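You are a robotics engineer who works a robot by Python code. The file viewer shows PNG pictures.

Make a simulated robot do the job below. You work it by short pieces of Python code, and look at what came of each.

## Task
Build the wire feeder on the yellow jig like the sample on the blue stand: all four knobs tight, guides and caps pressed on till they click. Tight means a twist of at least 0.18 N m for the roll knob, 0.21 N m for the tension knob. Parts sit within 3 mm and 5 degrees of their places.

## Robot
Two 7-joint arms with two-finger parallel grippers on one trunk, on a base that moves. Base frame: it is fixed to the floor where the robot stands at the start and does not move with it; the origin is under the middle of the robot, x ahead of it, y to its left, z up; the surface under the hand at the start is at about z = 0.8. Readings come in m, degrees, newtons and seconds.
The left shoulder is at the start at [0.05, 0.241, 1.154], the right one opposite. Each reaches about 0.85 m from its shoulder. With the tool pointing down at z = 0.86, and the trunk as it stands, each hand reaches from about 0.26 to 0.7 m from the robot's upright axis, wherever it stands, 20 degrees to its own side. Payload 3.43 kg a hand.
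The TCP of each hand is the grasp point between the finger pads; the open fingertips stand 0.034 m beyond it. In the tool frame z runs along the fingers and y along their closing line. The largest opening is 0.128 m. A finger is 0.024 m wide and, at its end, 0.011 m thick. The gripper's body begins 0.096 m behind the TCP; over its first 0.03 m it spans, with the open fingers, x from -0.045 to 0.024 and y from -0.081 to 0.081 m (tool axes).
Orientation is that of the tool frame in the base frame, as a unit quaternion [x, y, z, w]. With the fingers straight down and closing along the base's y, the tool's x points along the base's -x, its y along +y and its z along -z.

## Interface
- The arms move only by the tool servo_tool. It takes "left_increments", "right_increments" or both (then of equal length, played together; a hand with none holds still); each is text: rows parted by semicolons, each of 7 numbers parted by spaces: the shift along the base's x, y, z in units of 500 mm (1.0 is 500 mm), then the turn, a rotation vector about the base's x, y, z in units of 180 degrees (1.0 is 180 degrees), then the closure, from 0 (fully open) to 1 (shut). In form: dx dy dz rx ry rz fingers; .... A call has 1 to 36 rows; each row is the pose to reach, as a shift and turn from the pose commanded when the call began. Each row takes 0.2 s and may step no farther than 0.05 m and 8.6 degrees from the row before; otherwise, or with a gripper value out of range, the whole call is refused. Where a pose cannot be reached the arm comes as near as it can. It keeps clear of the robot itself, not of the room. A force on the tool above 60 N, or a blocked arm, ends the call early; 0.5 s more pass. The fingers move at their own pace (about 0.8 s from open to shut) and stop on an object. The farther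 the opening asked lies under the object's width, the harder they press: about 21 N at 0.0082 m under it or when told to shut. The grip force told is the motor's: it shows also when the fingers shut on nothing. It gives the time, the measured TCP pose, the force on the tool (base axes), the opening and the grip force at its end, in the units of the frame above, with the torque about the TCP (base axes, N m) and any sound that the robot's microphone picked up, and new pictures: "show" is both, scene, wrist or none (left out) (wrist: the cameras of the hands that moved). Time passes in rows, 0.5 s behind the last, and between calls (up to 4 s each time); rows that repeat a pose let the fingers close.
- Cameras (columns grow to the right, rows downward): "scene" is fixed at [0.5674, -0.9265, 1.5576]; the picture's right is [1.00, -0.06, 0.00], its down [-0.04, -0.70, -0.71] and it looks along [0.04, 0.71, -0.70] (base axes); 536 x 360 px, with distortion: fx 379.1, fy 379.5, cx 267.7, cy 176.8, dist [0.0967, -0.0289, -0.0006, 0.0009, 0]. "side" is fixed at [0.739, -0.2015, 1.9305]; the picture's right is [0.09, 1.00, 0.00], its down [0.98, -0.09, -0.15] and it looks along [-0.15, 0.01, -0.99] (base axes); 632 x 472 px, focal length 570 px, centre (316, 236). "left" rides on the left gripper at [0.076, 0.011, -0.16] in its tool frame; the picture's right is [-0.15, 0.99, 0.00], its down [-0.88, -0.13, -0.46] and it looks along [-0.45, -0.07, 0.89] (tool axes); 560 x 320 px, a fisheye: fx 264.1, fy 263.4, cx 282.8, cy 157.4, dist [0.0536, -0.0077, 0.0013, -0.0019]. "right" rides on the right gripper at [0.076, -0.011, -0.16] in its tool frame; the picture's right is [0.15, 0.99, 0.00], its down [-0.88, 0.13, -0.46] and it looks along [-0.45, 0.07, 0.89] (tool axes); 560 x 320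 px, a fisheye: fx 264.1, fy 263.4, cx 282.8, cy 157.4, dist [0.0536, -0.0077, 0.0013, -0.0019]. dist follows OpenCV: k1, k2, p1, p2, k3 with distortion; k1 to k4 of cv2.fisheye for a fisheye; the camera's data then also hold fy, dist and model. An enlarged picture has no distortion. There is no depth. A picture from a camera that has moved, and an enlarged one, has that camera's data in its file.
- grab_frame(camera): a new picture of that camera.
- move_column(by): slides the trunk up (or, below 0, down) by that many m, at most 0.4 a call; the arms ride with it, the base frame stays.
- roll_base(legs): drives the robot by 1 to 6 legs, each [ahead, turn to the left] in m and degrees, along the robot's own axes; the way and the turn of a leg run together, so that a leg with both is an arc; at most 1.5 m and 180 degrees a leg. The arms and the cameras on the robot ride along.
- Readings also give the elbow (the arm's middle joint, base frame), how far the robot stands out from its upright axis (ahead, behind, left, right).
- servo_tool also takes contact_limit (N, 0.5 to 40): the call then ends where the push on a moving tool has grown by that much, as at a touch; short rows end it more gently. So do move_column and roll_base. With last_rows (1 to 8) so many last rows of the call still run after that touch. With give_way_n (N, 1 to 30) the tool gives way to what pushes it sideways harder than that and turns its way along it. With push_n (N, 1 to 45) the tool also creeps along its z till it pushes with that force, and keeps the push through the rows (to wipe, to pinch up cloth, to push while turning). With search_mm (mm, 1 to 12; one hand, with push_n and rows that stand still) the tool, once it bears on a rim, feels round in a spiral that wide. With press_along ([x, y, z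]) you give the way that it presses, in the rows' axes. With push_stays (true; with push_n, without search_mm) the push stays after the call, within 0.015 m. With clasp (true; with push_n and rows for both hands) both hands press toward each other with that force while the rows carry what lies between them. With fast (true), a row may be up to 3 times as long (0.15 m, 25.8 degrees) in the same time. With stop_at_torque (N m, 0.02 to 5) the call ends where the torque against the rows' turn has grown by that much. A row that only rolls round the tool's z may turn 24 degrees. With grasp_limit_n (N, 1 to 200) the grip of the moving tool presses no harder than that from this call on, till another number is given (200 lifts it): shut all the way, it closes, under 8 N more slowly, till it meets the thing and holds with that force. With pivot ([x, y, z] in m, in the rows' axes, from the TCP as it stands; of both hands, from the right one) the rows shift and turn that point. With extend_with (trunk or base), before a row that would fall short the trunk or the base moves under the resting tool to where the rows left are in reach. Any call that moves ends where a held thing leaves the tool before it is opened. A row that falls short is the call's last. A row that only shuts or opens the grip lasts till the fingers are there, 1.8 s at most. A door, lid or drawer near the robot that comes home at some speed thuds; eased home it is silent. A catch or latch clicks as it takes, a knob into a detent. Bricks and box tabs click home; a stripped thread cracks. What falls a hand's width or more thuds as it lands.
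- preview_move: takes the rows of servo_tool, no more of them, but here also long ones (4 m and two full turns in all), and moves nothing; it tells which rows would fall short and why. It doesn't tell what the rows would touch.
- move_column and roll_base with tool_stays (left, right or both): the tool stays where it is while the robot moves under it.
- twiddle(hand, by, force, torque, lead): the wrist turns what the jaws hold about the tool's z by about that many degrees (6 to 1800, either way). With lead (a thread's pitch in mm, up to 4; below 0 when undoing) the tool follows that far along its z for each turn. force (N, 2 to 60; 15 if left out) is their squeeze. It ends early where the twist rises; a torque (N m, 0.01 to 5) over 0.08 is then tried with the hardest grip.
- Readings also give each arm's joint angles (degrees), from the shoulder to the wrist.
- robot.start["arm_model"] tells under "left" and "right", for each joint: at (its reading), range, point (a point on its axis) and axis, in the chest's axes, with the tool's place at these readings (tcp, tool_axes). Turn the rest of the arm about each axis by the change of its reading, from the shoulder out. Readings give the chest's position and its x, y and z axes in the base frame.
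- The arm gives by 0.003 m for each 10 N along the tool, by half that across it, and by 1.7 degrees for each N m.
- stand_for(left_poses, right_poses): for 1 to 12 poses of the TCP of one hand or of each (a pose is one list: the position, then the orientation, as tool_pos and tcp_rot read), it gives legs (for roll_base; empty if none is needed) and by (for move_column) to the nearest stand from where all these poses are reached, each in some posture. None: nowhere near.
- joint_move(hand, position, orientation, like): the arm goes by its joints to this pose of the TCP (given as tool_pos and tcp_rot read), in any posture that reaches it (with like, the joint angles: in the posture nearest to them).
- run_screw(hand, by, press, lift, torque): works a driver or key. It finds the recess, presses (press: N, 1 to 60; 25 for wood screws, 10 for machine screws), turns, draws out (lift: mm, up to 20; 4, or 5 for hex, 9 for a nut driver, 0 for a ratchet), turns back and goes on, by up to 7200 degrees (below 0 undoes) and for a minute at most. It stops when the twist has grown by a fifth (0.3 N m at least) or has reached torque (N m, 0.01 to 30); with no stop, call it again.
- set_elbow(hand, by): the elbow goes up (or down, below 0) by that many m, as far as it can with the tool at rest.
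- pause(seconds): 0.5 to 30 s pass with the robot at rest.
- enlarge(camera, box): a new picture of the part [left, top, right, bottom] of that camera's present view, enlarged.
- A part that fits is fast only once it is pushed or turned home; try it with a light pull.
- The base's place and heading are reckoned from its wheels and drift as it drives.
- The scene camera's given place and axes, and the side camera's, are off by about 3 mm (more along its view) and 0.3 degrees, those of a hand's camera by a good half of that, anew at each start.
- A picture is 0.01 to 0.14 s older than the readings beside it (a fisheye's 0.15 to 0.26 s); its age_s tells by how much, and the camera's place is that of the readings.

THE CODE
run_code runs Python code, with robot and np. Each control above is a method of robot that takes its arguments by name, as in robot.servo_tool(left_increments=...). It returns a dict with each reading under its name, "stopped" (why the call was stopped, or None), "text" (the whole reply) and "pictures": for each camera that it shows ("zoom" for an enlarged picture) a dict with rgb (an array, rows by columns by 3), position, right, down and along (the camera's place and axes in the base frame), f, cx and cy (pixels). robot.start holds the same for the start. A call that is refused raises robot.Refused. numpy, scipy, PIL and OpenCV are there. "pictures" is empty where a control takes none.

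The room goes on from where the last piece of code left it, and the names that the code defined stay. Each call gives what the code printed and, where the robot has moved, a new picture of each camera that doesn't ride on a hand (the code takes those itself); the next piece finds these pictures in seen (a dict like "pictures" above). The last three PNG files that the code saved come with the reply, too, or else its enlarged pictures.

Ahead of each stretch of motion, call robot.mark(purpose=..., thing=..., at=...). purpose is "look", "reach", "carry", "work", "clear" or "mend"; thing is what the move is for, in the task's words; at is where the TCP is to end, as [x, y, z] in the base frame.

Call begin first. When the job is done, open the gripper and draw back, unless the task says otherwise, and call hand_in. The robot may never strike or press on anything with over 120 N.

Request:
begin()

```text
The code runs in /workdir/runs/start0.
clock: 0.0
left_tool_pos: [0.3733, -0.0168, 1.1671]
left_tcp_rot: [0.001, 1.0, 0.0, 0.0]
left_contact_force: [-0.5, 0.6, 0.6]
left_moment: [0.01, -0.01, -0.01]
left_opening: 0.1279
left_finger_force: 0.0
left_joint angles: [124.7, 8.4, -86.2, 83.4, 123.7, -101.6, 79.7]
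left_elbow: [0.306, 0.2676, 1.3313]
right_tool_pos: [0.4029, -0.3335, 1.1579]
right_tcp_rot: [0.0, 1.0, 0.001, -0.001]
right_contact_force: [0.0, -0.9, 0.9]
right_moment: [-0.05, -0.02, -0.02]
right_opening: 0.128
right_finger_force: 0.0
right_joint angles: [-24.9, 127.6, 46.8, 96.3, -54.1, 100.0, -147.4]
right_elbow: [0.1457, -0.4769, 1.3272]
trunk travel left (down, up): [-0.325, 0.076]
robot x, y, heading: [-0.0004, -0.003, -0.0]
stands out: [0.45, 0.28, 0.324, 0.551]
chest position: [-0.0002, -0.0004, 1.1537]
chest axes: [[1.0, 0.0, 0.0], [0.0, 1.0, 0.0], [0.0, 0.0, 1.0]]
at 0 s; pictures: scene, side
```

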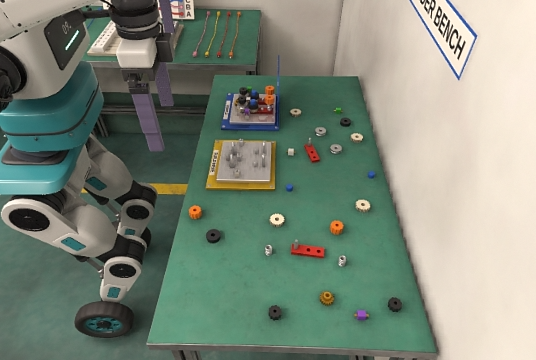

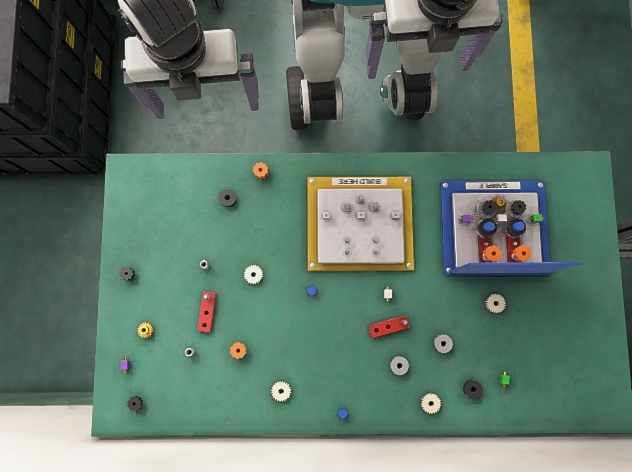

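```python
import os, json
from PIL import Image
print(robot.start.keys())
print(robot.start['arm_model'])
print({k:(v if k!='rgb' else v.shape) for k,v in robot.start['pictures']['side'].items()})
def zoom(cam, box, name):
    r = robot.enlarge(camera=cam, box=box)
    p = r['pictures']['zoom']
    Image.fromarray(p['rgb']).save(name)
    print(name, {k:(v if k!='rgb' else v.shape) for k,v in p.items()})
    return p
z1=zoom('side',[435,170,565,285],'z1.png')
z2=zoom('side',[300,170,420,280],'z2.png')
z3=zoom('scene',[210,70,300,138],'z3.png')
```

```text
dict_keys(['stopped', 'text', 'clock', 'left_tool_pos', 'left_tcp_rot', 'left_contact_force', 'left_moment', 'left_opening', 'left_finger_force', 'left_joint angles', 'left_elbow', 'right_tool_pos', 'right_tcp_rot', 'right_contact_force', 'right_moment', 'right_opening', 'right_finger_force', 'right_joint angles', 'right_elbow', 'trunk travel left (down, up)', 'robot x, y, heading', 'stands out', 'chest position', 'chest axes', 'pictures', 'arm_model'])
{'left': {'at': [124.69, 8.43, -86.18, 83.42, 123.7, -101.64, 79.71], 'range': [[-66.0, 170.0], [-23.0, 147.0], [-147.0, 147.0], [2.0, 144.0], [-164.0, 164.0], [-115.0, 115.0], [-172.0, 172.0]], 'point': [[0.05, 0.1767, 0.0], [0.05, 0.2411, 0.0], [0.1256, 0.2548, 0.0524], [0.3038, 0.2669, 0.1773], [0.3365, 0.1795, 0.2075], [0.3723, -0.0171, 0.2487], [0.3723, -0.017, 0.1937]], 'axis': [[0.0, -1.0, 0.0], [-0.5692, 0.0, 0.8222], [-0.8133, -0.1467, -0.563], [0.576, -0.0659, -0.8148], [-0.175, 0.9637, -0.2016], [-0.9839, -0.1787, -0.0001], [-0.0001, -0.0002, 1.0]], 'slides': [False, False, False, False, False, False, False], 'tcp': [0.3723, -0.017, 0.0127], 'tool_axes': [[-1.0, -0.0001, -0.0001], [-0.0001, 1.0, 0.0002], [0.0001, 0.0002, -1.0]]}, 'right': {'at': [-24.89, 127.55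, 46.85, 96.34, -54.12, 100.02, -147.37], 'range': [[-66.0, 170.0], [-23.0, 147.0], [-147.0, 147.0], [2.0, 144.0], [-164.0, 164.0], [-115.0, 115.0], [-172.0, 172.0]], 'point': [[0.05, -0.1768, 0.0], [0.05, -0.2412, 0.0], [0.0739, -0.3149, 0.0514], [0.1468, -0.478, 0.1761], [0.2335, -0.442, 0.2044], [0.4029, -0.3339, 0.24], [0.4028, -0.3339, 0.185]], 'axis': [[0.0, -1.0, 0.0], [-0.9071, 0.0, 0.4208], [0.2565, -0.7928, 0.5529], [-0.4336, 0.4169, 0.7989], [0.8302, 0.5295, 0.1743], [-0.538, 0.843, 0.0018], [-0.0006, 0.0017, -1.0]], 'slides': [False, False, False, False, False, False, False], 'tcp': [0.4027, -0.3336, 0.004], 'tool_axes': [[-1.0, 0.0014, 0.0006], [0.0014, 1.0, 0.0017], [-0.0006, 0.0017, -1.0]]}}
{'position': array([ 0.739 , -0.2015,  1.9305]), 'right': array([0.0894, 0.996 , 0.    ]), 'down': array([ 0.984 , -0.0884, -0.1548]), 'along': array([-0.1542,  0.0138, -0.9879]), 'f': 570.5, 'cx': 316.0, 'cy': 236.0, 'age_s': 0.028, 'rgb': (472, 632, 3)}
z1.png {'position': array([ 0.739 , -0.2015,  1.9305]), 'right': array([0.0894, 0.996 , 0.    ]), 'down': array([ 0.984 , -0.0884, -0.1548]), 'along': array([-0.1542,  0.0138, -0.9879]), 'f': 2341.4, 'cx': -439.2, 'cy': 270.9, 'age_s': 0.028, 'rgb': (472, 632, 3)}
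z2.png {'position': array([ 0.739 , -0.2015,  1.9305]), 'right': array([0.0894, 0.996 , 0.    ]), 'down': array([ 0.984 , -0.0884, -0.1548]), 'along': array([-0.1542,  0.0138, -0.9879]), 'f': 2447.8, 'cx': 127.2, 'cy': 283.2, 'age_s': 0.028, 'rgb': (472, 632, 3)}
z3.png {'position': array([ 0.5674, -0.9265,  1.5576]), 'right': array([ 0.9982, -0.0602,  0.    ]), 'down': array([-0.0422, -0.6989, -0.7139]), 'along': array([ 0.043 ,  0.7126, -0.7002]), 'f': 2015.4, 'cx': 335.2, 'cy': 562.7, 'age_s': 0.042, 'rgb': (357, 536, 3)}
at 0 s; pictures: z1.png, z2.png, z3.png
```

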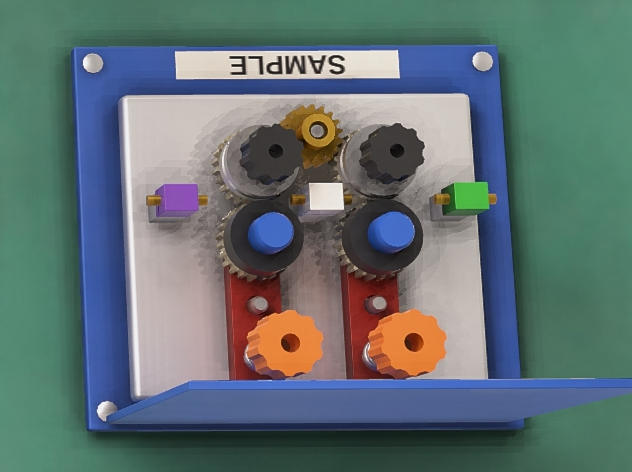

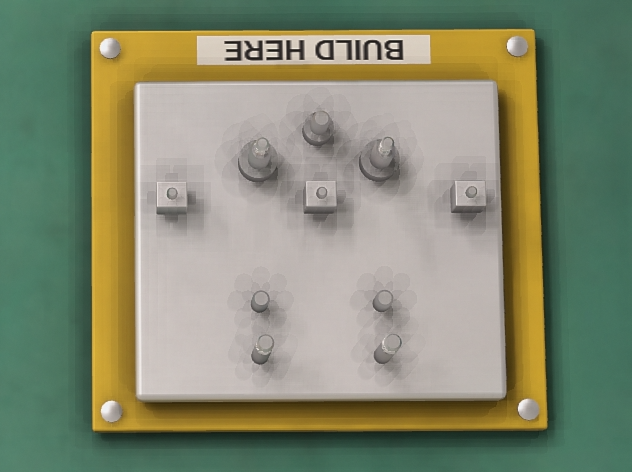

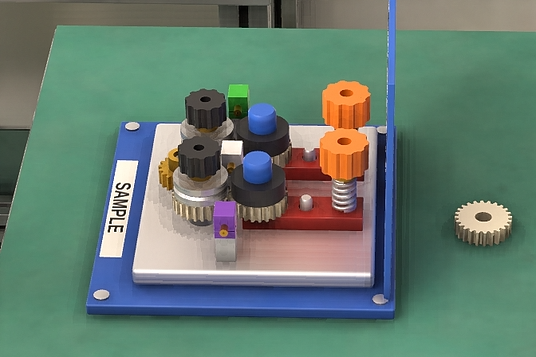

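```python
z1=zoom('scene',[228,80,284,125],'z1.png')
z2=zoom('scene',[212,132,278,188],'z2.png')
r=robot.grab_frame(camera='left'); Image.fromarray(r['pictures']['left']['rgb']).save('z3.png')
print({k:(v if k!='rgb' else v.shape) for k,v in r['pictures']['left'].items()})
```

```text
z1.png {'position': array([ 0.5674, -0.9265,  1.5576]), 'right': array([ 0.9982, -0.0602,  0.    ]), 'down': array([-0.0422, -0.6989, -0.7139]), 'along': array([ 0.043 ,  0.7126, -0.7002]), 'f': 3047.0, 'cx': 361.9, 'cy': 771.6, 'age_s': 0.042, 'rgb': (357, 536, 3)}
z2.png {'position': array([ 0.5674, -0.9265,  1.5576]), 'right': array([ 0.9982, -0.0602,  0.    ]), 'down': array([-0.0422, -0.6989, -0.7139]), 'along': array([ 0.043 ,  0.7126, -0.7002]), 'f': 2422.6, 'cx': 412.5, 'cy': 285.5, 'age_s': 0.042, 'rgb': (357, 536, 3)}
{'position': array([ 0.2967, -0.0059,  1.3255]), 'right': array([0.1464, 0.9892, 0.0013]), 'down': array([ 0.8801, -0.1308,  0.4563]), 'along': array([ 0.4516, -0.0657, -0.8898]), 'f': 264.1, 'cx': 282.8, 'cy': 157.4, 'fy': 263.4, 'dist': array([ 0.0536, -0.0077,  0.0013, -0.0019]), 'model': 'fisheye', 'age_s': 0.201, 'rgb': (320, 560, 3)}
at 0 s; pictures: z1.png, z2.png, z3.png
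```

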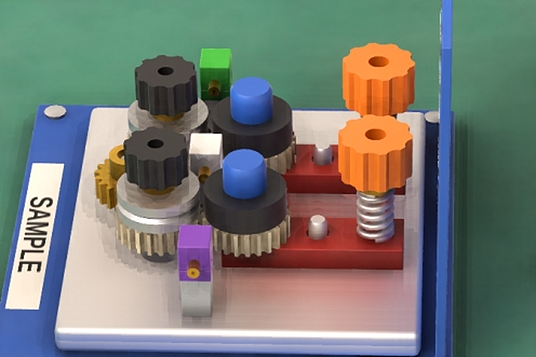

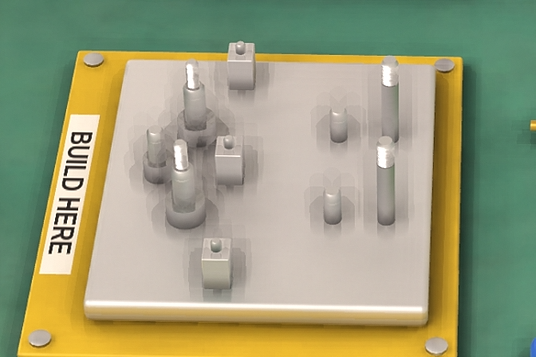

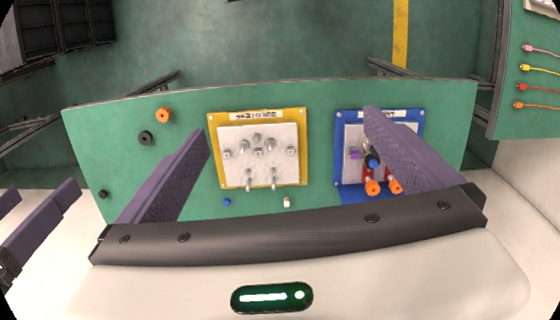

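```python
z1=zoom('left',[325,100,435,215],'z1.png')
z2=zoom('left',[200,100,315,215],'z2.png')
r=robot.grab_frame(camera='right'); Image.fromarray(r['pictures']['right']['rgb']).save('z3.png')
print({k:(v if k!='rgb' else v.shape) for k,v in r['pictures']['right'].items()})
```

```text
z1.png {'position': array([ 0.2967, -0.0059,  1.3255]), 'right': array([0.1464, 0.9892, 0.0013]), 'down': array([ 0.8801, -0.1308,  0.4563]), 'along': array([ 0.4516, -0.0657, -0.8898]), 'f': 1142.8, 'cx': -181.6, 'cy': 279.3, 'age_s': 0.201, 'rgb': (560, 560, 3)}
z2.png {'position': array([ 0.2967, -0.0059,  1.3255]), 'right': array([0.1464, 0.9892, 0.0013]), 'down': array([ 0.8801, -0.1308,  0.4563]), 'along': array([ 0.4516, -0.0657, -0.8898]), 'f': 1230.2, 'cx': 404.5, 'cy': 279.3, 'age_s': 0.201, 'rgb': (560, 560, 3)}
{'position': array([ 0.3278, -0.3439,  1.3176]), 'right': array([-0.1442,  0.9895,  0.001 ]), 'down': array([0.8809, 0.1278, 0.4558]), 'along': array([ 0.4508,  0.0667, -0.8901]), 'f': 264.1, 'cx': 282.8, 'cy': 157.4, 'fy': 263.4, 'dist': array([ 0.0536, -0.0077,  0.0013, -0.0019]), 'model': 'fisheye', 'age_s': 0.209, 'rgb': (320, 560, 3)}
at 0 s; pictures: z1.png, z2.png, z3.png
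```

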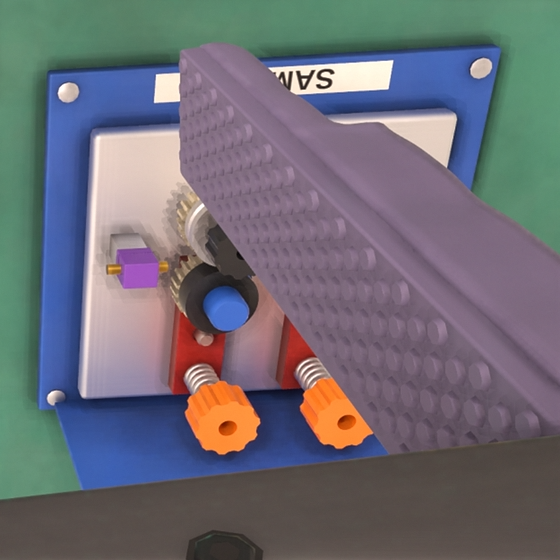

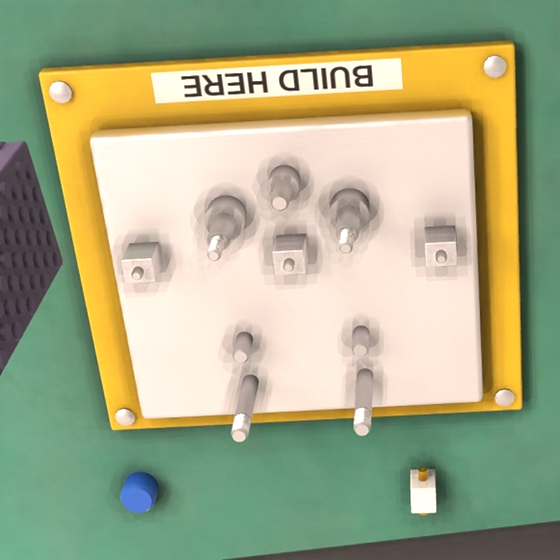

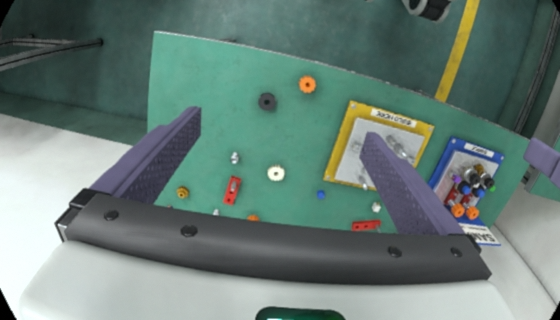

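```python
z1=zoom('side',[105,250,265,420],'z1.png')
z2=zoom('side',[355,275,525,425],'z2.png')
z3=zoom('side',[205,150,365,305],'z3.png')
```

```text
z1.png {'position': array([ 0.739 , -0.2015,  1.9305]), 'right': array([0.0894, 0.996 , 0.    ]), 'down': array([ 0.984 , -0.0884, -0.1548]), 'along': array([-0.1542,  0.0138, -0.9879]), 'f': 1583.9, 'cx': 679.7, 'cy': -38.9, 'age_s': 0.028, 'rgb': (472, 632, 3)}
z2.png {'position': array([ 0.739 , -0.2015,  1.9305]), 'right': array([0.0894, 0.996 , 0.    ]), 'down': array([ 0.984 , -0.0884, -0.1548]), 'along': array([-0.1542,  0.0138, -0.9879]), 'f': 1795.1, 'cx': -74.2, 'cy': -122.7, 'age_s': 0.028, 'rgb': (472, 632, 3)}
z3.png {'position': array([ 0.739 , -0.2015,  1.9305]), 'right': array([0.0894, 0.996 , 0.    ]), 'down': array([ 0.984 , -0.0884, -0.1548]), 'along': array([-0.1542,  0.0138, -0.9879]), 'f': 1737.2, 'cx': 410.4, 'cy': 261.9, 'age_s': 0.028, 'rgb': (472, 632, 3)}
at 0 s; pictures: z1.png, z2.png, z3.png
```

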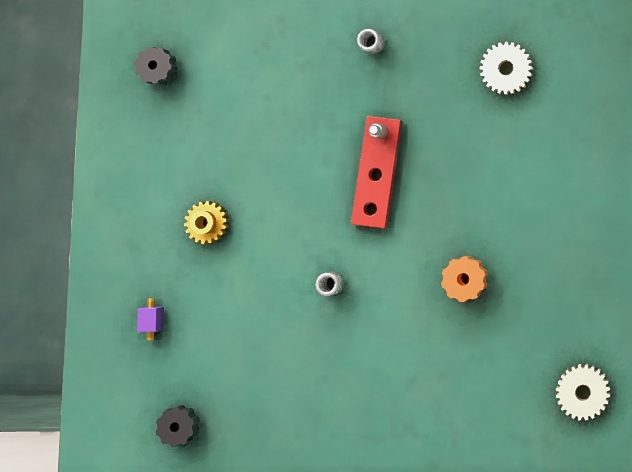

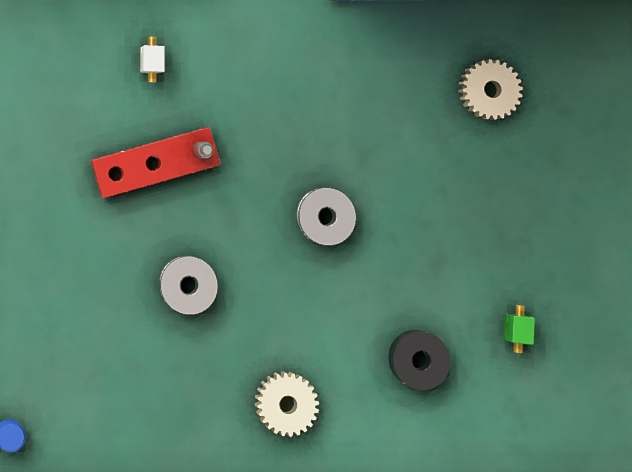

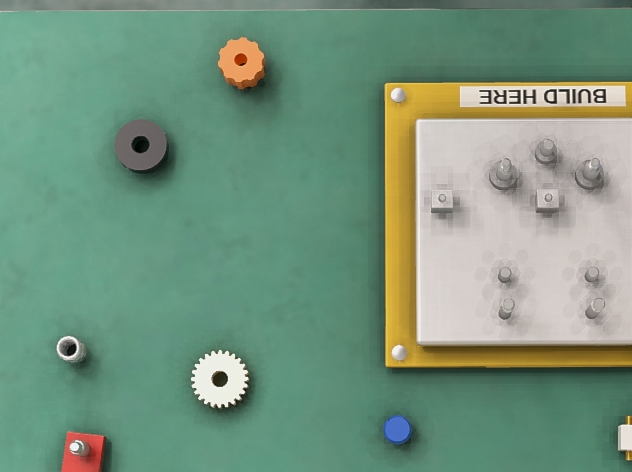

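```python
z1=zoom('scene',[280,100,380,195],'z1.png')
z2=zoom('scene',[255,190,380,275],'z2.png')
z3=zoom('scene',[260,270,410,335],'z3.png')
```

```text
z1.png {'position': array([ 0.5674, -0.9265,  1.5576]), 'right': array([ 0.9982, -0.0602,  0.    ]), 'down': array([-0.0422, -0.6989, -0.7139]), 'along': array([ 0.043 ,  0.7126, -0.7002]), 'f': 1432.4, 'cx': 34.5, 'cy': 288.6, 'age_s': 0.042, 'rgb': (357, 536, 3)}
z2.png {'position': array([ 0.5674, -0.9265,  1.5576]), 'right': array([ 0.9982, -0.0602,  0.    ]), 'down': array([-0.0422, -0.6989, -0.7139]), 'along': array([ 0.043 ,  0.7126, -0.7002]), 'f': 1603.5, 'cx': 59.4, 'cy': -55.4, 'age_s': 0.042, 'rgb': (357, 536, 3)}
z3.png {'position': array([ 0.5674, -0.9265,  1.5576]), 'right': array([ 0.9982, -0.0602,  0.    ]), 'down': array([-0.0422, -0.6989, -0.7139]), 'along': array([ 0.043 ,  0.7126, -0.7002]), 'f': 1379.2, 'cx': 27.8, 'cy': -271.1, 'age_s': 0.042, 'rgb': (357, 536, 3)}
at 0 s; pictures: z1.png, z2.png, z3.png
```

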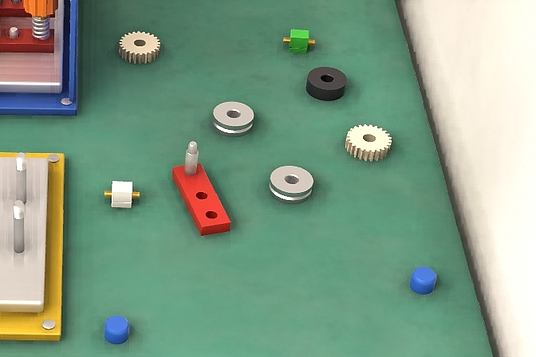

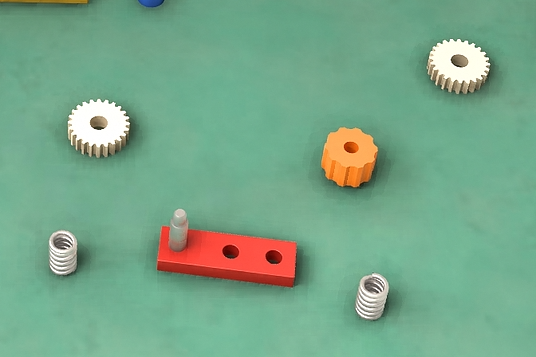

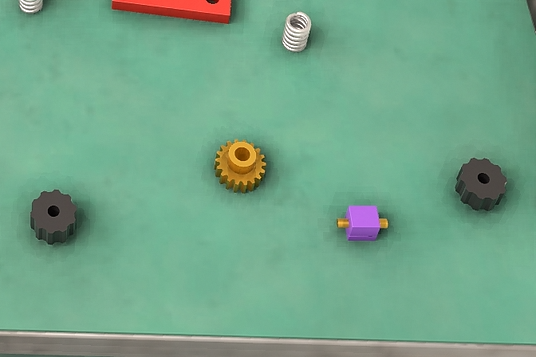

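```python
import cv2, pickle
from scipy.spatial.transform import Rotation as Rot
from scipy.optimize import least_squares
PICS={}
def zm(cam, box, key):
    r = robot.enlarge(camera=cam, box=[float(b) for b in box])
    p = dict(r['pictures']['zoom']); p['cam']=cam
    PICS[key]=p
    return p
def show(p, name, scale=2, crop=None, grid=50, marks=None):
    im=p['rgb'] if isinstance(p,dict) else p
    x0,y0=0,0
    if crop is not None:
        x0,y0,x1,y1=[int(c) for c in crop]; x0=max(x0,0); y0=max(y0,0); im=im[y0:y1,x0:x1]
    im=cv2.resize(np.ascontiguousarray(im),None,fx=scale,fy=scale,interpolation=cv2.INTER_CUBIC)
    H,W=im.shape[:2]
    if grid:
        for gx in range((x0//grid+1)*grid, x0+int(W/scale), grid):
            X=int((gx-x0+0.5)*scale); cv2.line(im,(X,0),(X,8),(255,255,0),1); cv2.putText(im,str(gx),(X-12,20),0,0.4,(255,255,0),1)
        for gy in range((y0//grid+1)*grid, y0+int(H/scale), grid):
            Y=int((gy-y0+0.5)*scale); cv2.line(im,(0,Y),(8,Y),(255,255,0),1); cv2.putText(im,str(gy),(10,Y+4),0,0.4,(255,255,0),1)
    if marks is not None:
        for m in marks:
            X,Y=(m[0]-x0+0.5)*scale-0.5,(m[1]-y0+0.5)*scale-0.5
            if 0<=X<W and 0<=Y<H: im[int(round(Y)) if round(Y)<H else H-1,int(round(X)) if round(X)<W else W-1]=(255,0,255)
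    Image.fromarray(im).save(name)
p=zm('scene',[225,85,281,128],'sc_sample'); print(p['f']); show(p,'z1.png',2)
p=zm('scene',[212,135,278,185],'sc_jig'); print(p['f']); show(p,'z2.png',2)
p=zm('side',[450,186,550,268],'sd_sample'); print(p['f']); show(p,'z3.png',2)
```

```text
3179.7
2712.2
3283.6
at 0 s; pictures: z1.png, z2.png, z3.png
```

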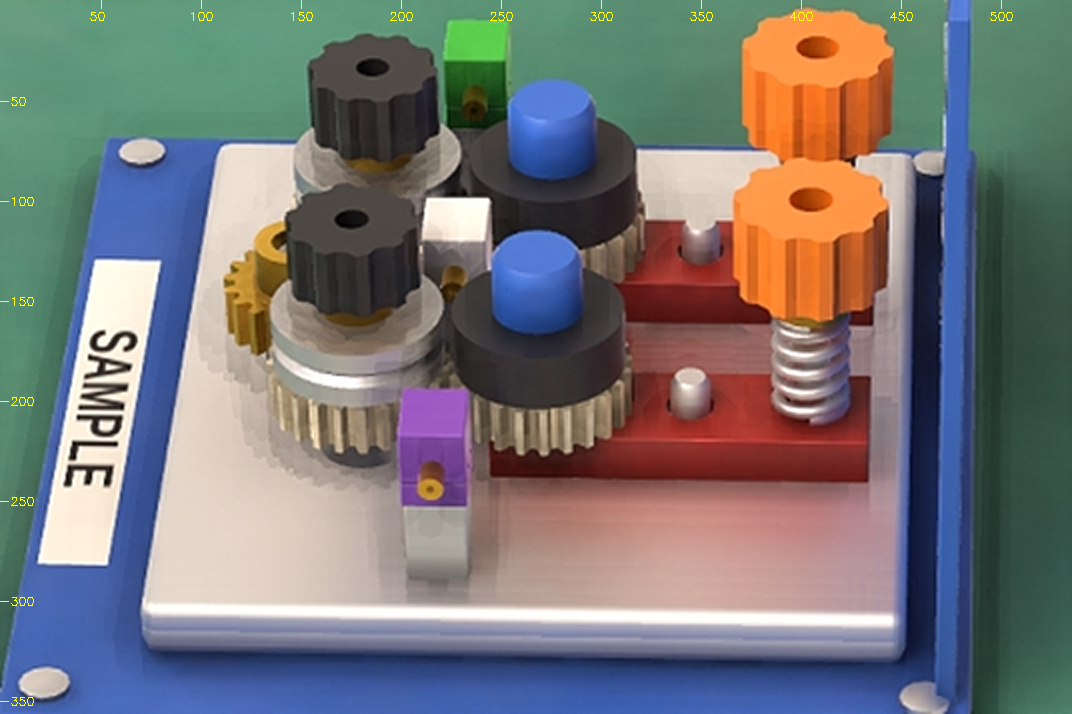

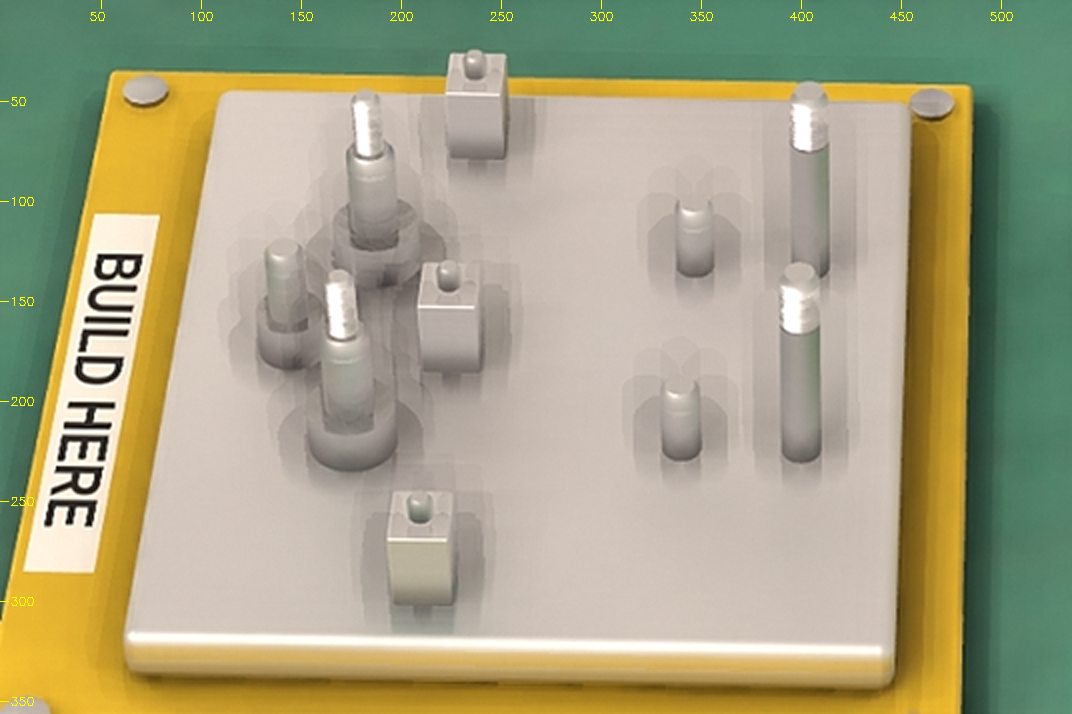

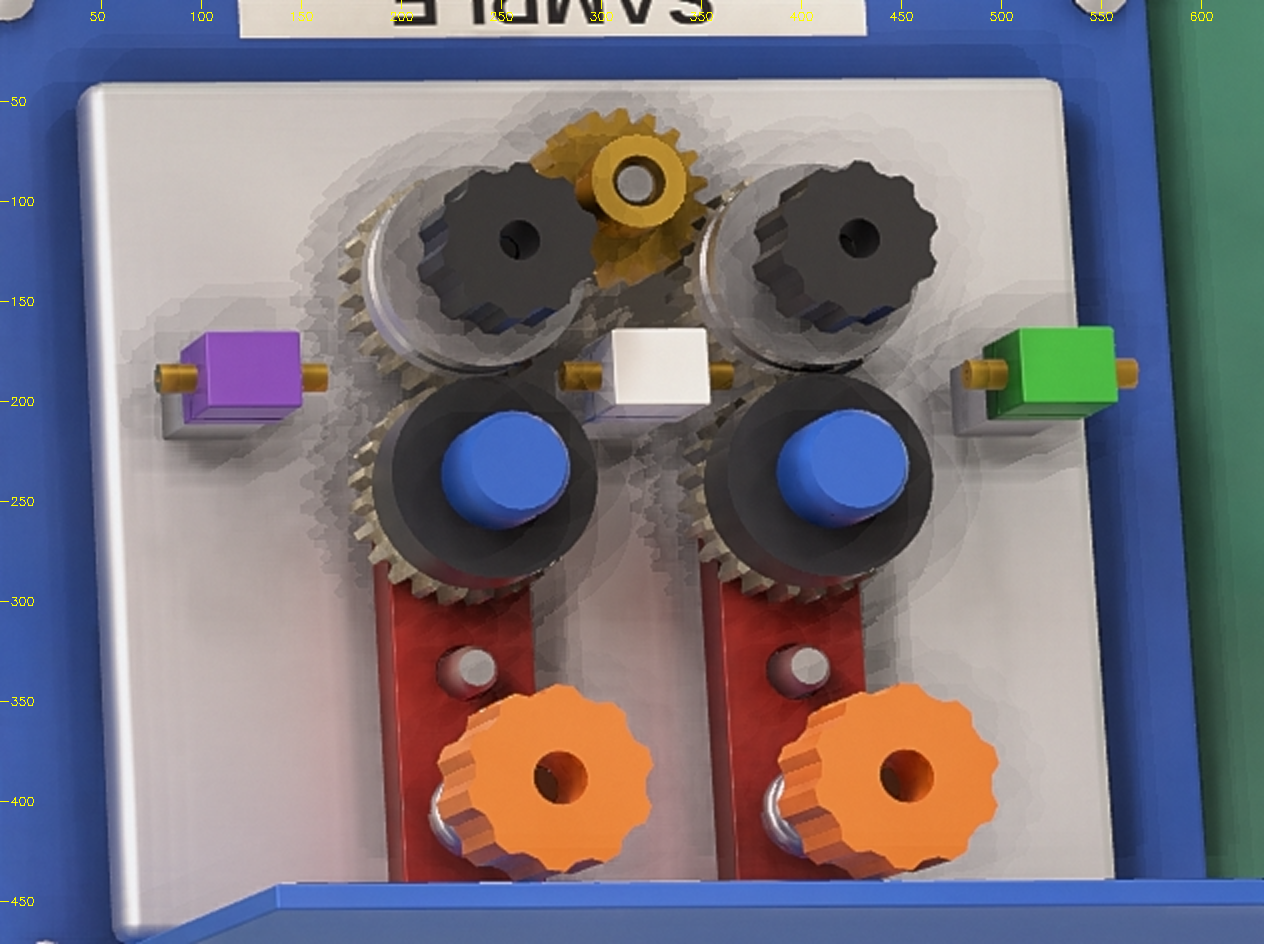

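```python
def ray(p,u,v):
    x=(u-p['cx'])/p['f']; y=(v-p['cy'])/p.get('fy',p['f'])
    if p.get('model')=='fisheye':
        K=np.array([[p['f'],0,p['cx']],[0,p['fy'],p['cy']],[0,0,1.]])
        x,y=cv2.fisheye.undistortPoints(np.array([[[u,v]]],float),K,np.array(p['dist'],float))[0,0]
    elif 'dist' in p:
        K=np.array([[p['f'],0,p['cx']],[0,p.get('fy',p['f']),p['cy']],[0,0,1.]])
        x,y=cv2.undistortPoints(np.array([[[u,v]]],float),K,np.array(p['dist'],float))[0,0]
    d=x*np.array(p['right'])+y*np.array(p['down'])+np.array(p['along'])
    return np.array(p['position'],float), d/np.linalg.norm(d)
def proj(p,P):
    P=np.atleast_2d(np.array(P,float))-np.array(p['position'])
    R=np.array([p['right'],p['down'],p['along']],float)
    c=P@np.linalg.inv(R)
    K=np.array([[p['f'],0,p['cx']],[0,p.get('fy',p['f']),p['cy']],[0,0,1.]])
    if p.get('model')=='fisheye':
        uv=cv2.fisheye.projectPoints(c.reshape(-1,1,3),np.zeros(3),np.zeros(3),K,np.array(p['dist'],float))[0].reshape(-1,2)
    elif 'dist' in p:
        uv=cv2.projectPoints(c,np.zeros(3),np.zeros(3),K,np.array(p['dist'],float))[0].reshape(-1,2)
    else:
        uv=np.c_[c[:,0]/c[:,2]*K[0,0]+K[0,2],c[:,1]/c[:,2]*K[1,1]+K[1,2]]
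    return uv if len(uv)>1 else uv[0]
def onz(p,u,v,z):
    o,d=ray(p,u,v); return o+d*(z-o[2])/d[2]
def tri(rays):
    A=np.zeros((3,3));b=np.zeros(3)
    for o,d in rays:
        M=np.eye(3)-np.outer(d,d);A+=M;b+=M@o
    P=np.linalg.solve(A,b)
    return P,[float(np.linalg.norm(np.cross(P-o,d))) for o,d in rays]
S0=robot.start['pictures']
raw={'oknobA':((261,170),(195,210)),'brollA':((228,198),(213,234)),'springA':((204,264),(268,246)),'gearA':((253,274),(277,218)),
'bknobA':((127,273),(275,310)),'armA':((206,312),(308,250)),'pinion':((145,330),(327,294)),'springB':((189,352),(342,257)),
'oknobB':((238,350),(337,224)),'purple':((124,365),(361,313)),'bknobB':((134,403),(395,302)),'gearB':((281,391),(363,204)),
'capA':((311,290),(289,186)),'capB':((343,413),(372,172)),'white':((388,293),(291,150)),'armB':((389,327),(312,152)),
'grollA':((399,365),(335,147)),'grollB':((443,343),(320,130)),'gearC':((431,403),(356,136)),'brollB':((473,388),(345,120)),
'green':((505,379),(338,109)),'gearD':((495,303),(295,111))}
P0={}
np.set_printoptions(precision=4,suppress=True,linewidth=150)
for k,(a,b) in raw.items():
    P,e=tri([ray(S0['side'],*a),ray(S0['scene'],*b)]); P0[k]=P
    print(k,P,np.round(e,4))
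for k,(a,b) in raw.items():
    zm('side',[a[0]-45,a[1]-34,a[0]+45,a[1]+34],'sd_'+k)
    zm('scene',[b[0]-33,b[1]-22,b[0]+33,b[1]+22],'sc_'+k)
print(PICS['sd_gearA']['f'],PICS['sc_gearA']['f'])
def sheet(keys,name,half=80,scale=2,cols=4,marks=None):
    tiles=[]
    for k,P in keys:
        p=PICS[k]; u,v=proj(p,P); u=int(round(u));v=int(round(v))
        im=cv2.copyMakeBorder(p['rgb'],300,300,300,300,cv2.BORDER_CONSTANT)[v-half+300:v+half+300,u-half+300:u+half+300]
        im=cv2.resize(im,None,fx=scale,fy=scale,interpolation=cv2.INTER_CUBIC)
        if marks and k in marks:
            for m in marks[k]:
                X,Y=int(round((m[0]-u+half+0.5)*scale-0.5)),int(round((m[1]-v+half+0.5)*scale-0.5))
                if 0<=X<im.shape[1] and 0<=Y<im.shape[0]: im[Y,X]=(255,0,255)
        cv2.putText(im,f"{k} o=({u-half},{v-half})",(2,12),0,0.42,(255,255,0),1)
        tiles.append(im)
    while len(tiles)%cols: tiles.append(np.zeros_like(tiles[0]))
    Image.fromarray(np.vstack([np.hstack(tiles[i:i+cols]) for i in range(0,len(tiles),cols)])).save(name)
ks=[k for k in raw if not k.startswith('arm')]
sheet([('sd_'+k,P0[k]) for k in ks],'z1.png',half=80,scale=1.5,cols=5)
sheet([('sc_'+k,P0[k]-[0,0,0.005]) for k in ks],'z2.png',half=80,scale=1.5,cols=5)
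sheet([(c+k,P0[k]) for k in ('armA','armB') for c in('sd_','sc_')],'z3.png',half=170,scale=1.5,cols=2)
```

```text
oknobA [ 0.4213 -0.284   0.8187] [0.0006 0.0006]
brollA [ 0.4696 -0.3551  0.8085] [0.0014 0.0014]
springA [ 0.6005 -0.4084  0.8227] [0.0012 0.0012]
gearA [ 0.6281 -0.316   0.8103] [0.0003 0.0003]
bknobA [ 0.6047 -0.5605  0.8172] [0.0004 0.0004]
armA [ 0.6937 -0.4133  0.8062] [0.0003 0.0003]
pinion [ 0.7174 -0.5307  0.815 ] [0.0009 0.0009]
springB [ 0.7661 -0.4469  0.8218] [0.0012 0.0012]
oknobB [ 0.7717 -0.3537  0.8232] [0.0001 0.0001]
purple [ 0.7795 -0.574   0.8131] [0.0013 0.0013]
bknobB [ 0.8519 -0.5563  0.8184] [0.0004 0.0004]
gearB [ 0.8564 -0.2793  0.8072] [0. 0.]
capA [ 0.6697 -0.2052  0.8099] [0.0002 0.0002]
capB [ 0.9076 -0.1656  0.8115] [0.0009 0.0009]
white [ 0.6899 -0.0559  0.8116] [0.0007 0.0007]
armB [ 0.7546 -0.06    0.8035] [0.0002 0.0002]
grollA [ 0.8269 -0.0493  0.8103] [0.0012 0.0012]
grollB [0.7943 0.0401 0.8083] [0.0002 0.0002]
gearC [0.9033 0.004  0.8067] [0.0009 0.0009]
brollB [0.8837 0.0864 0.8095] [0.0003 0.0003]
green [0.8725 0.1494 0.8102] [0.0003 0.0003]
gearD [0.7265 0.1513 0.8074] [0.0007 0.0007]
3959.7 3082.4
at 0 s; pictures: z1.png, z2.png, z3.png
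```

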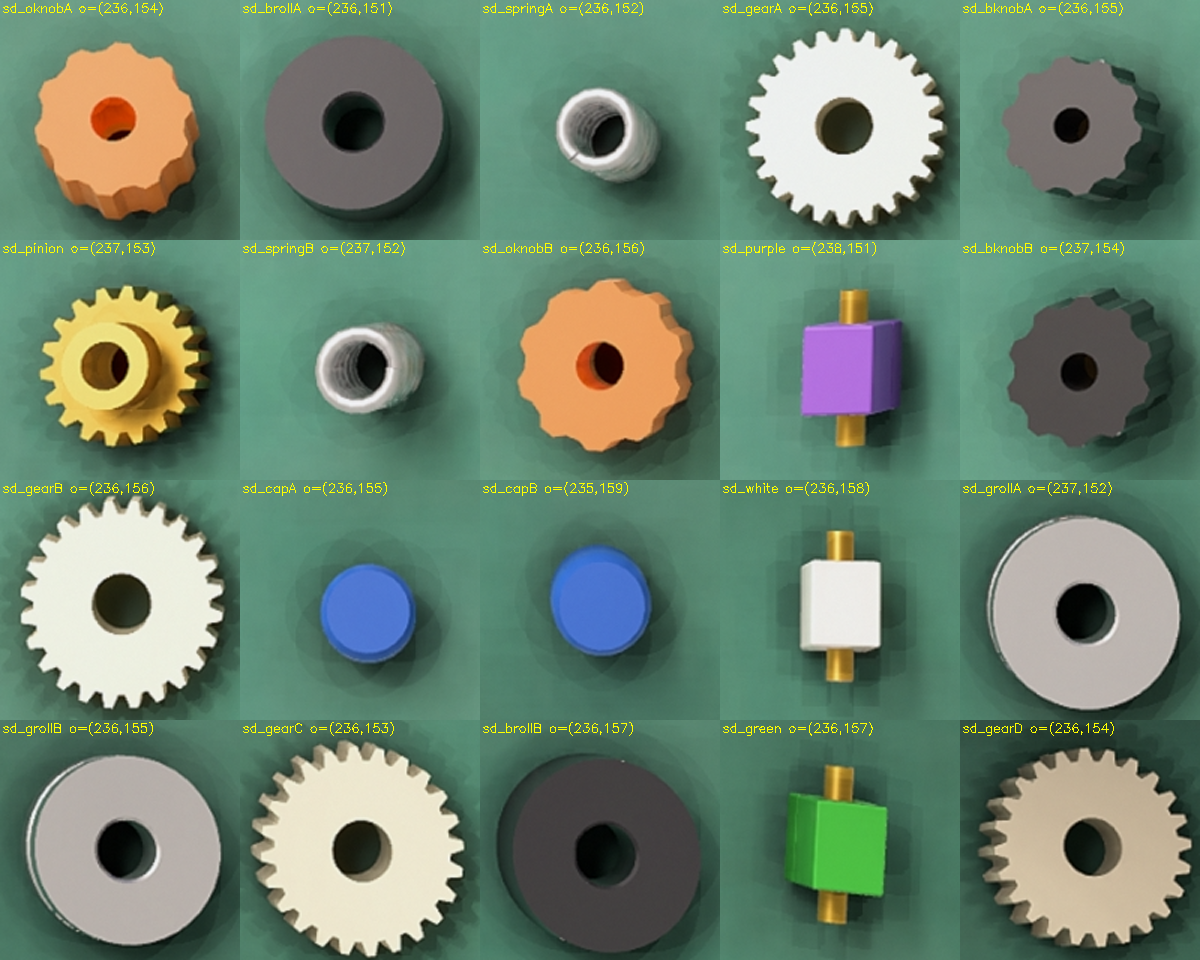

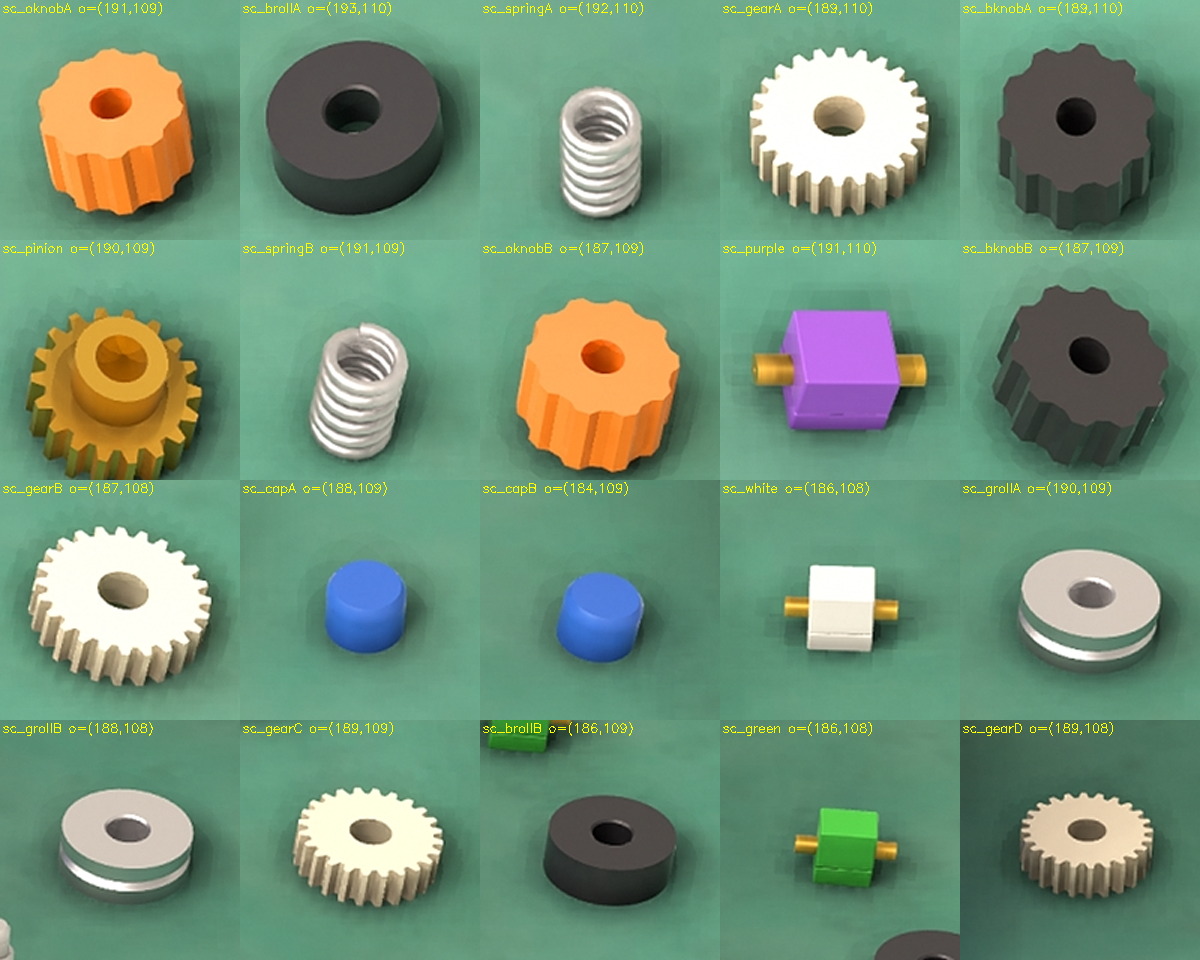

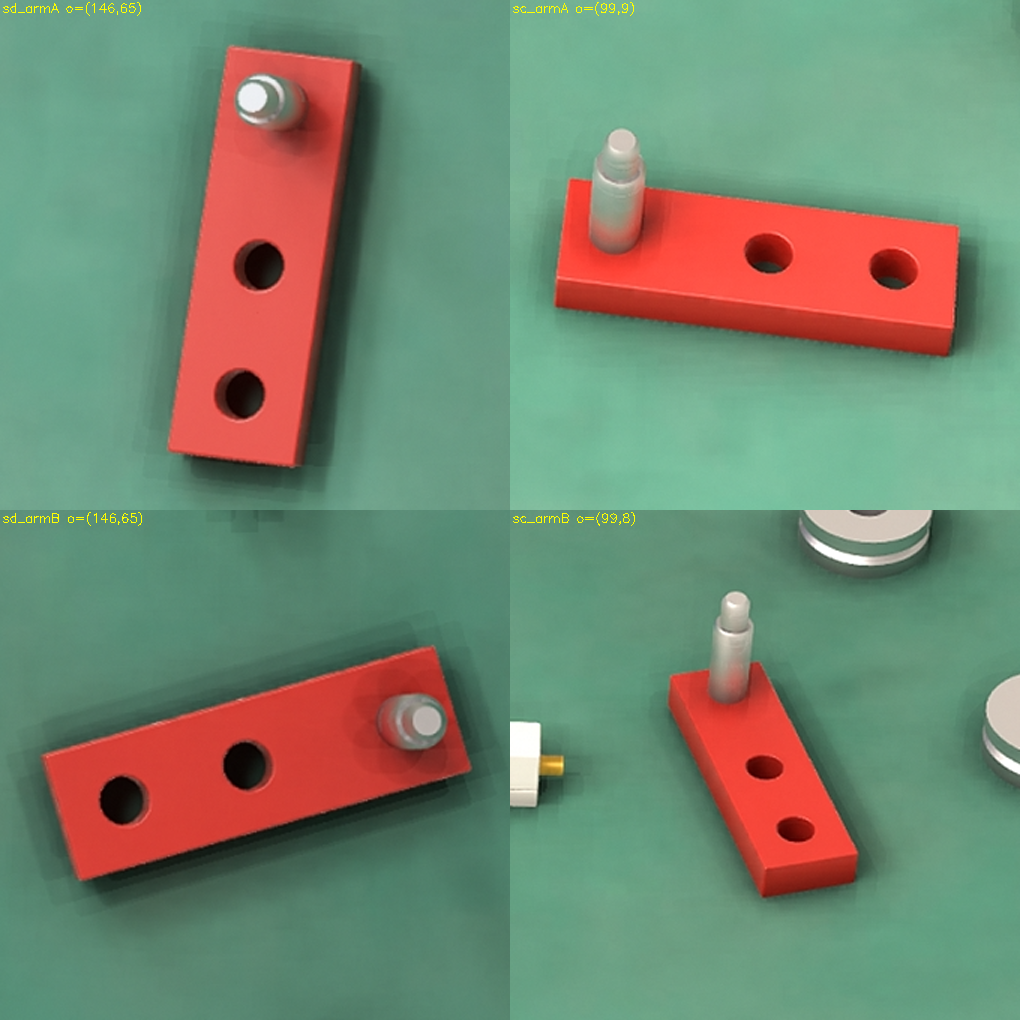

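```python
from scipy.ndimage import map_coordinates, gaussian_filter
def circ(P,r,n=72,a0=0,a1=360):
    t=np.radians(np.linspace(a0,a1,n,endpoint=False)); return np.array(P)+np.c_[r*np.cos(t),r*np.sin(t),0*t]
def fitcirc(p,P,r,w=0.0012,n=72,a0=0,a1=360,fixr=False,iters=2,sig=0.7):
    """edge fit of a level circle at height P[2]; returns centre, radius, rms, points"""
    im=gaussian_filter(np.sqrt(p['rgb'].astype(float)+8),(sig,sig,0))
    P=np.array(P,float); t=np.radians(np.linspace(a0,a1,n,endpoint=False))
    for it in range(iters):
        ds=np.linspace(-w,w,49); pts=[];ws=[]
        for a in t:
            e=np.array([np.cos(a),np.sin(a),0])
            uv=proj(p,P+np.outer(r+ds,e))
            if uv.min()<1 or uv[:,0].max()>im.shape[1]-2 or uv[:,1].max()>im.shape[0]-2: continue
            v=np.array([map_coordinates(im[:,:,c],[uv[:,1],uv[:,0]],order=3 if False else 1) for c in range(3)])
            g=gaussian_filter(np.linalg.norm(np.gradient(v,axis=1),axis=0),1.5)
            g2=g*np.exp(-0.5*(ds/w)**2)
            i=int(np.argmax(g2[2:-2]))+2
            lo,hi=max(i-5,0),min(i+6,len(ds)); ww=np.maximum(g[lo:hi]-0.6*g[i],0)
            d=(ds[lo:hi]*ww).sum()/max(ww.sum(),1e-9)
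            pts.append(P+(r+d)*e); ws.append(g[i])
        pts=np.array(pts); ws=np.array(ws); ws=np.minimum(ws/np.median(ws),1.0)
        f=lambda x: ws*(np.hypot(pts[:,0]-x[0],pts[:,1]-x[1])-(r if fixr else x[2]))*1e3
        s=least_squares(f,[P[0],P[1],r],loss='cauchy',f_scale=0.1,x_scale=1e-3)
        P=np.array([s.x[0],s.x[1],P[2]]); 
        if not fixr: r=s.x[2]
        w=w*0.65
    return P,r,float(np.median(np.abs(s.fun))),pts
sdm=dict(oknobA=(113,118),brollA=(353,121),springA=(593,128),gearA=(844,126),bknobA=(1071,125),pinion=(105,366),springB=(357,370),oknobB=(600,366),purple=(838,370),bknobB=(1078,372),gearB=(122,604),capA=(368,611),capB=(602,605),white=(845,606),grollA=(1087,613),grollB=(128,851),gearC=(362,851),brollB=(606,855),green=(856,848),gearD=(1093,847))
scm=dict(oknobA=(110,103),brollA=(353,108),springA=(600,122),gearA=(839,116),bknobA=(1076,116),pinion=(121,357),springB=(365,360),oknobB=(602,356),purple=(846,347),bknobB=(1089,355),gearB=(123,590),capA=(366,588),capB=(604,596),white=(841,583),grollA=(1092,593),grollB=(128,828),gearC=(370,831),brollB=(612,832),green=(850,826),gearD=(1087,830))
def fromsheet(key,P,XY,half=80,scale=1.5):
    u,v=proj(PICS[key],P); T=2*half*scale
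    return np.array([round(u)-half+((XY[0]%T)+0.5)/scale-0.5, round(v)-half+((XY[1]%T)+0.5)/scale-0.5])
OBS={}  # name -> list of (pic key, uv)
P1={}; marks={}
RH=dict(oknob=0.0043,broll=0.0055,gear=0.0053,bknob=0.0034,pinion=0.0045,groll=0.0053,cap=0.0078,spring=0.0065)
for k in ks:
    a=fromsheet('sd_'+k,P0[k],sdm[k]); b=fromsheet('sc_'+k,P0[k]-[0,0,0.005],scm[k])
    P,e=tri([ray(PICS['sd_'+k],*a),ray(PICS['sc_'+k],*b)])
    kind=k.rstrip('ABCD'); out=''
    if kind in RH and kind not in('spring',):
        res=[]
        for key,uv in(('sd_'+k,a),('sc_'+k,b)):
            C,r,rms,pts=fitcirc(PICS[key],onz(PICS[key],*uv,P[2]),RH[kind],w=0.0008)
            res.append(proj(PICS[key],C)); out+=f' r={r*1e3:.2f} rms={rms:.2f} d={np.round(res[-1]-uv,1)}'
            marks[key]=proj(PICS[key],circ(C,r,36))
        a,b=res
        P,e=tri([ray(PICS['sd_'+k],*a),ray(PICS['sc_'+k],*b)])
    OBS[k]=[('sd_'+k,a),('sc_'+k,b)]; P1[k]=P
    print(k,P,np.round(e[0]*1e3,2),out)
p=zm('side',[312,186,410,266],'sd_jig'); show(p,'z1.png',2)
p=zm('left',[212,122,302,196],'l0_jig'); show(p,'z2.png',2); print(p['f'])
sheet([('sd_'+k,P0[k]) for k in ks],'z3.png',half=80,scale=1.5,cols=5,marks=marks)
```

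```text
oknobA [ 0.4208 -0.2852  0.8206] 0.55  r=4.27 rms=0.02 d=[-0.1  0.3] r=4.27 rms=0.02 d=[ 0.2 -0.1]
brollA [ 0.4689 -0.3565  0.8082] 0.53  r=5.92 rms=0.04 d=[-0.   0.1] r=5.47 rms=0.03 d=[-0.6  1.8]
springA [ 0.6009 -0.4104  0.8199] 0.58 
gearA [ 0.6283 -0.3158  0.8062] 0.49  r=5.40 rms=0.02 d=[-0.3 -0.4] r=5.37 rms=0.02 d=[-0.1 -0.2]
bknobA [ 0.6047 -0.5623  0.8168] 0.88  r=3.26 rms=0.01 d=[ 0.1 -0. ] r=3.34 rms=0.02 d=[-0.1  0.1]
pinion [ 0.7174 -0.5333  0.8155] 0.76  r=4.40 rms=0.02 d=[-0.5 -0.3] r=4.44 rms=0.02 d=[0.2 0.8]
springB [ 0.7673 -0.4481  0.8186] 0.7 
oknobB [ 0.7724 -0.3542  0.8201] 0.53  r=4.30 rms=0.02 d=[-0.5 -0.3] r=4.30 rms=0.02 d=[0.3 0.2]
purple [ 0.7805 -0.5742  0.8127] 0.75 
bknobB [ 0.8534 -0.5571  0.8161] 0.69  r=3.29 rms=0.02 d=[ 0.5 -0.2] r=3.34 rms=0.01 d=[0.1 0. ]
gearB [ 0.8569 -0.2792  0.8055] 0.42  r=5.38 rms=0.02 d=[-0.6 -0.1] r=5.39 rms=0.02 d=[-0.1 -0. ]
capA [ 0.6712 -0.2038  0.808 ] 0.47  r=7.81 rms=0.01 d=[-0.2  0.1] r=7.98 rms=0.06 d=[-0.6 -1.5]
capB [ 0.9088 -0.1653  0.8077] 0.27  r=7.80 rms=0.02 d=[-0.3  0.3] r=7.83 rms=0.04 d=[ 0.8 -0.5]
white [ 0.6905 -0.0549  0.8114] 0.46 
grollA [ 0.8296 -0.0478  0.806 ] 0.09  r=5.37 rms=0.02 d=[-0.9 -0. ] r=5.37 rms=0.04 d=[-1.   0.8]
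grollB [0.7961 0.0416 0.8058] 0.01  r=5.41 rms=0.02 d=[-1. -1.] r=5.35 rms=0.07 d=[-0.9  0.9]
gearC [0.9056 0.0044 0.8041] 0.09  r=5.41 rms=0.01 d=[-0.  -0.1] r=5.38 rms=0.02 d=[0.1 0.1]
brollB [0.8869 0.0881 0.8053] 0.08  r=5.47 rms=0.03 d=[-0.6 -0.3] r=5.38 rms=0.04 d=[-0.   0.8]
green [0.8749 0.1528 0.8075] 0.5 
gearD [0.7283 0.1546 0.8037] 0.27  r=5.40 rms=0.01 d=[-0.2 -0.2] r=5.38 rms=0.02 d=[-0.3 -0.1]
1607.0
at 0 s; pictures: z1.png, z2.png, z3.png
```

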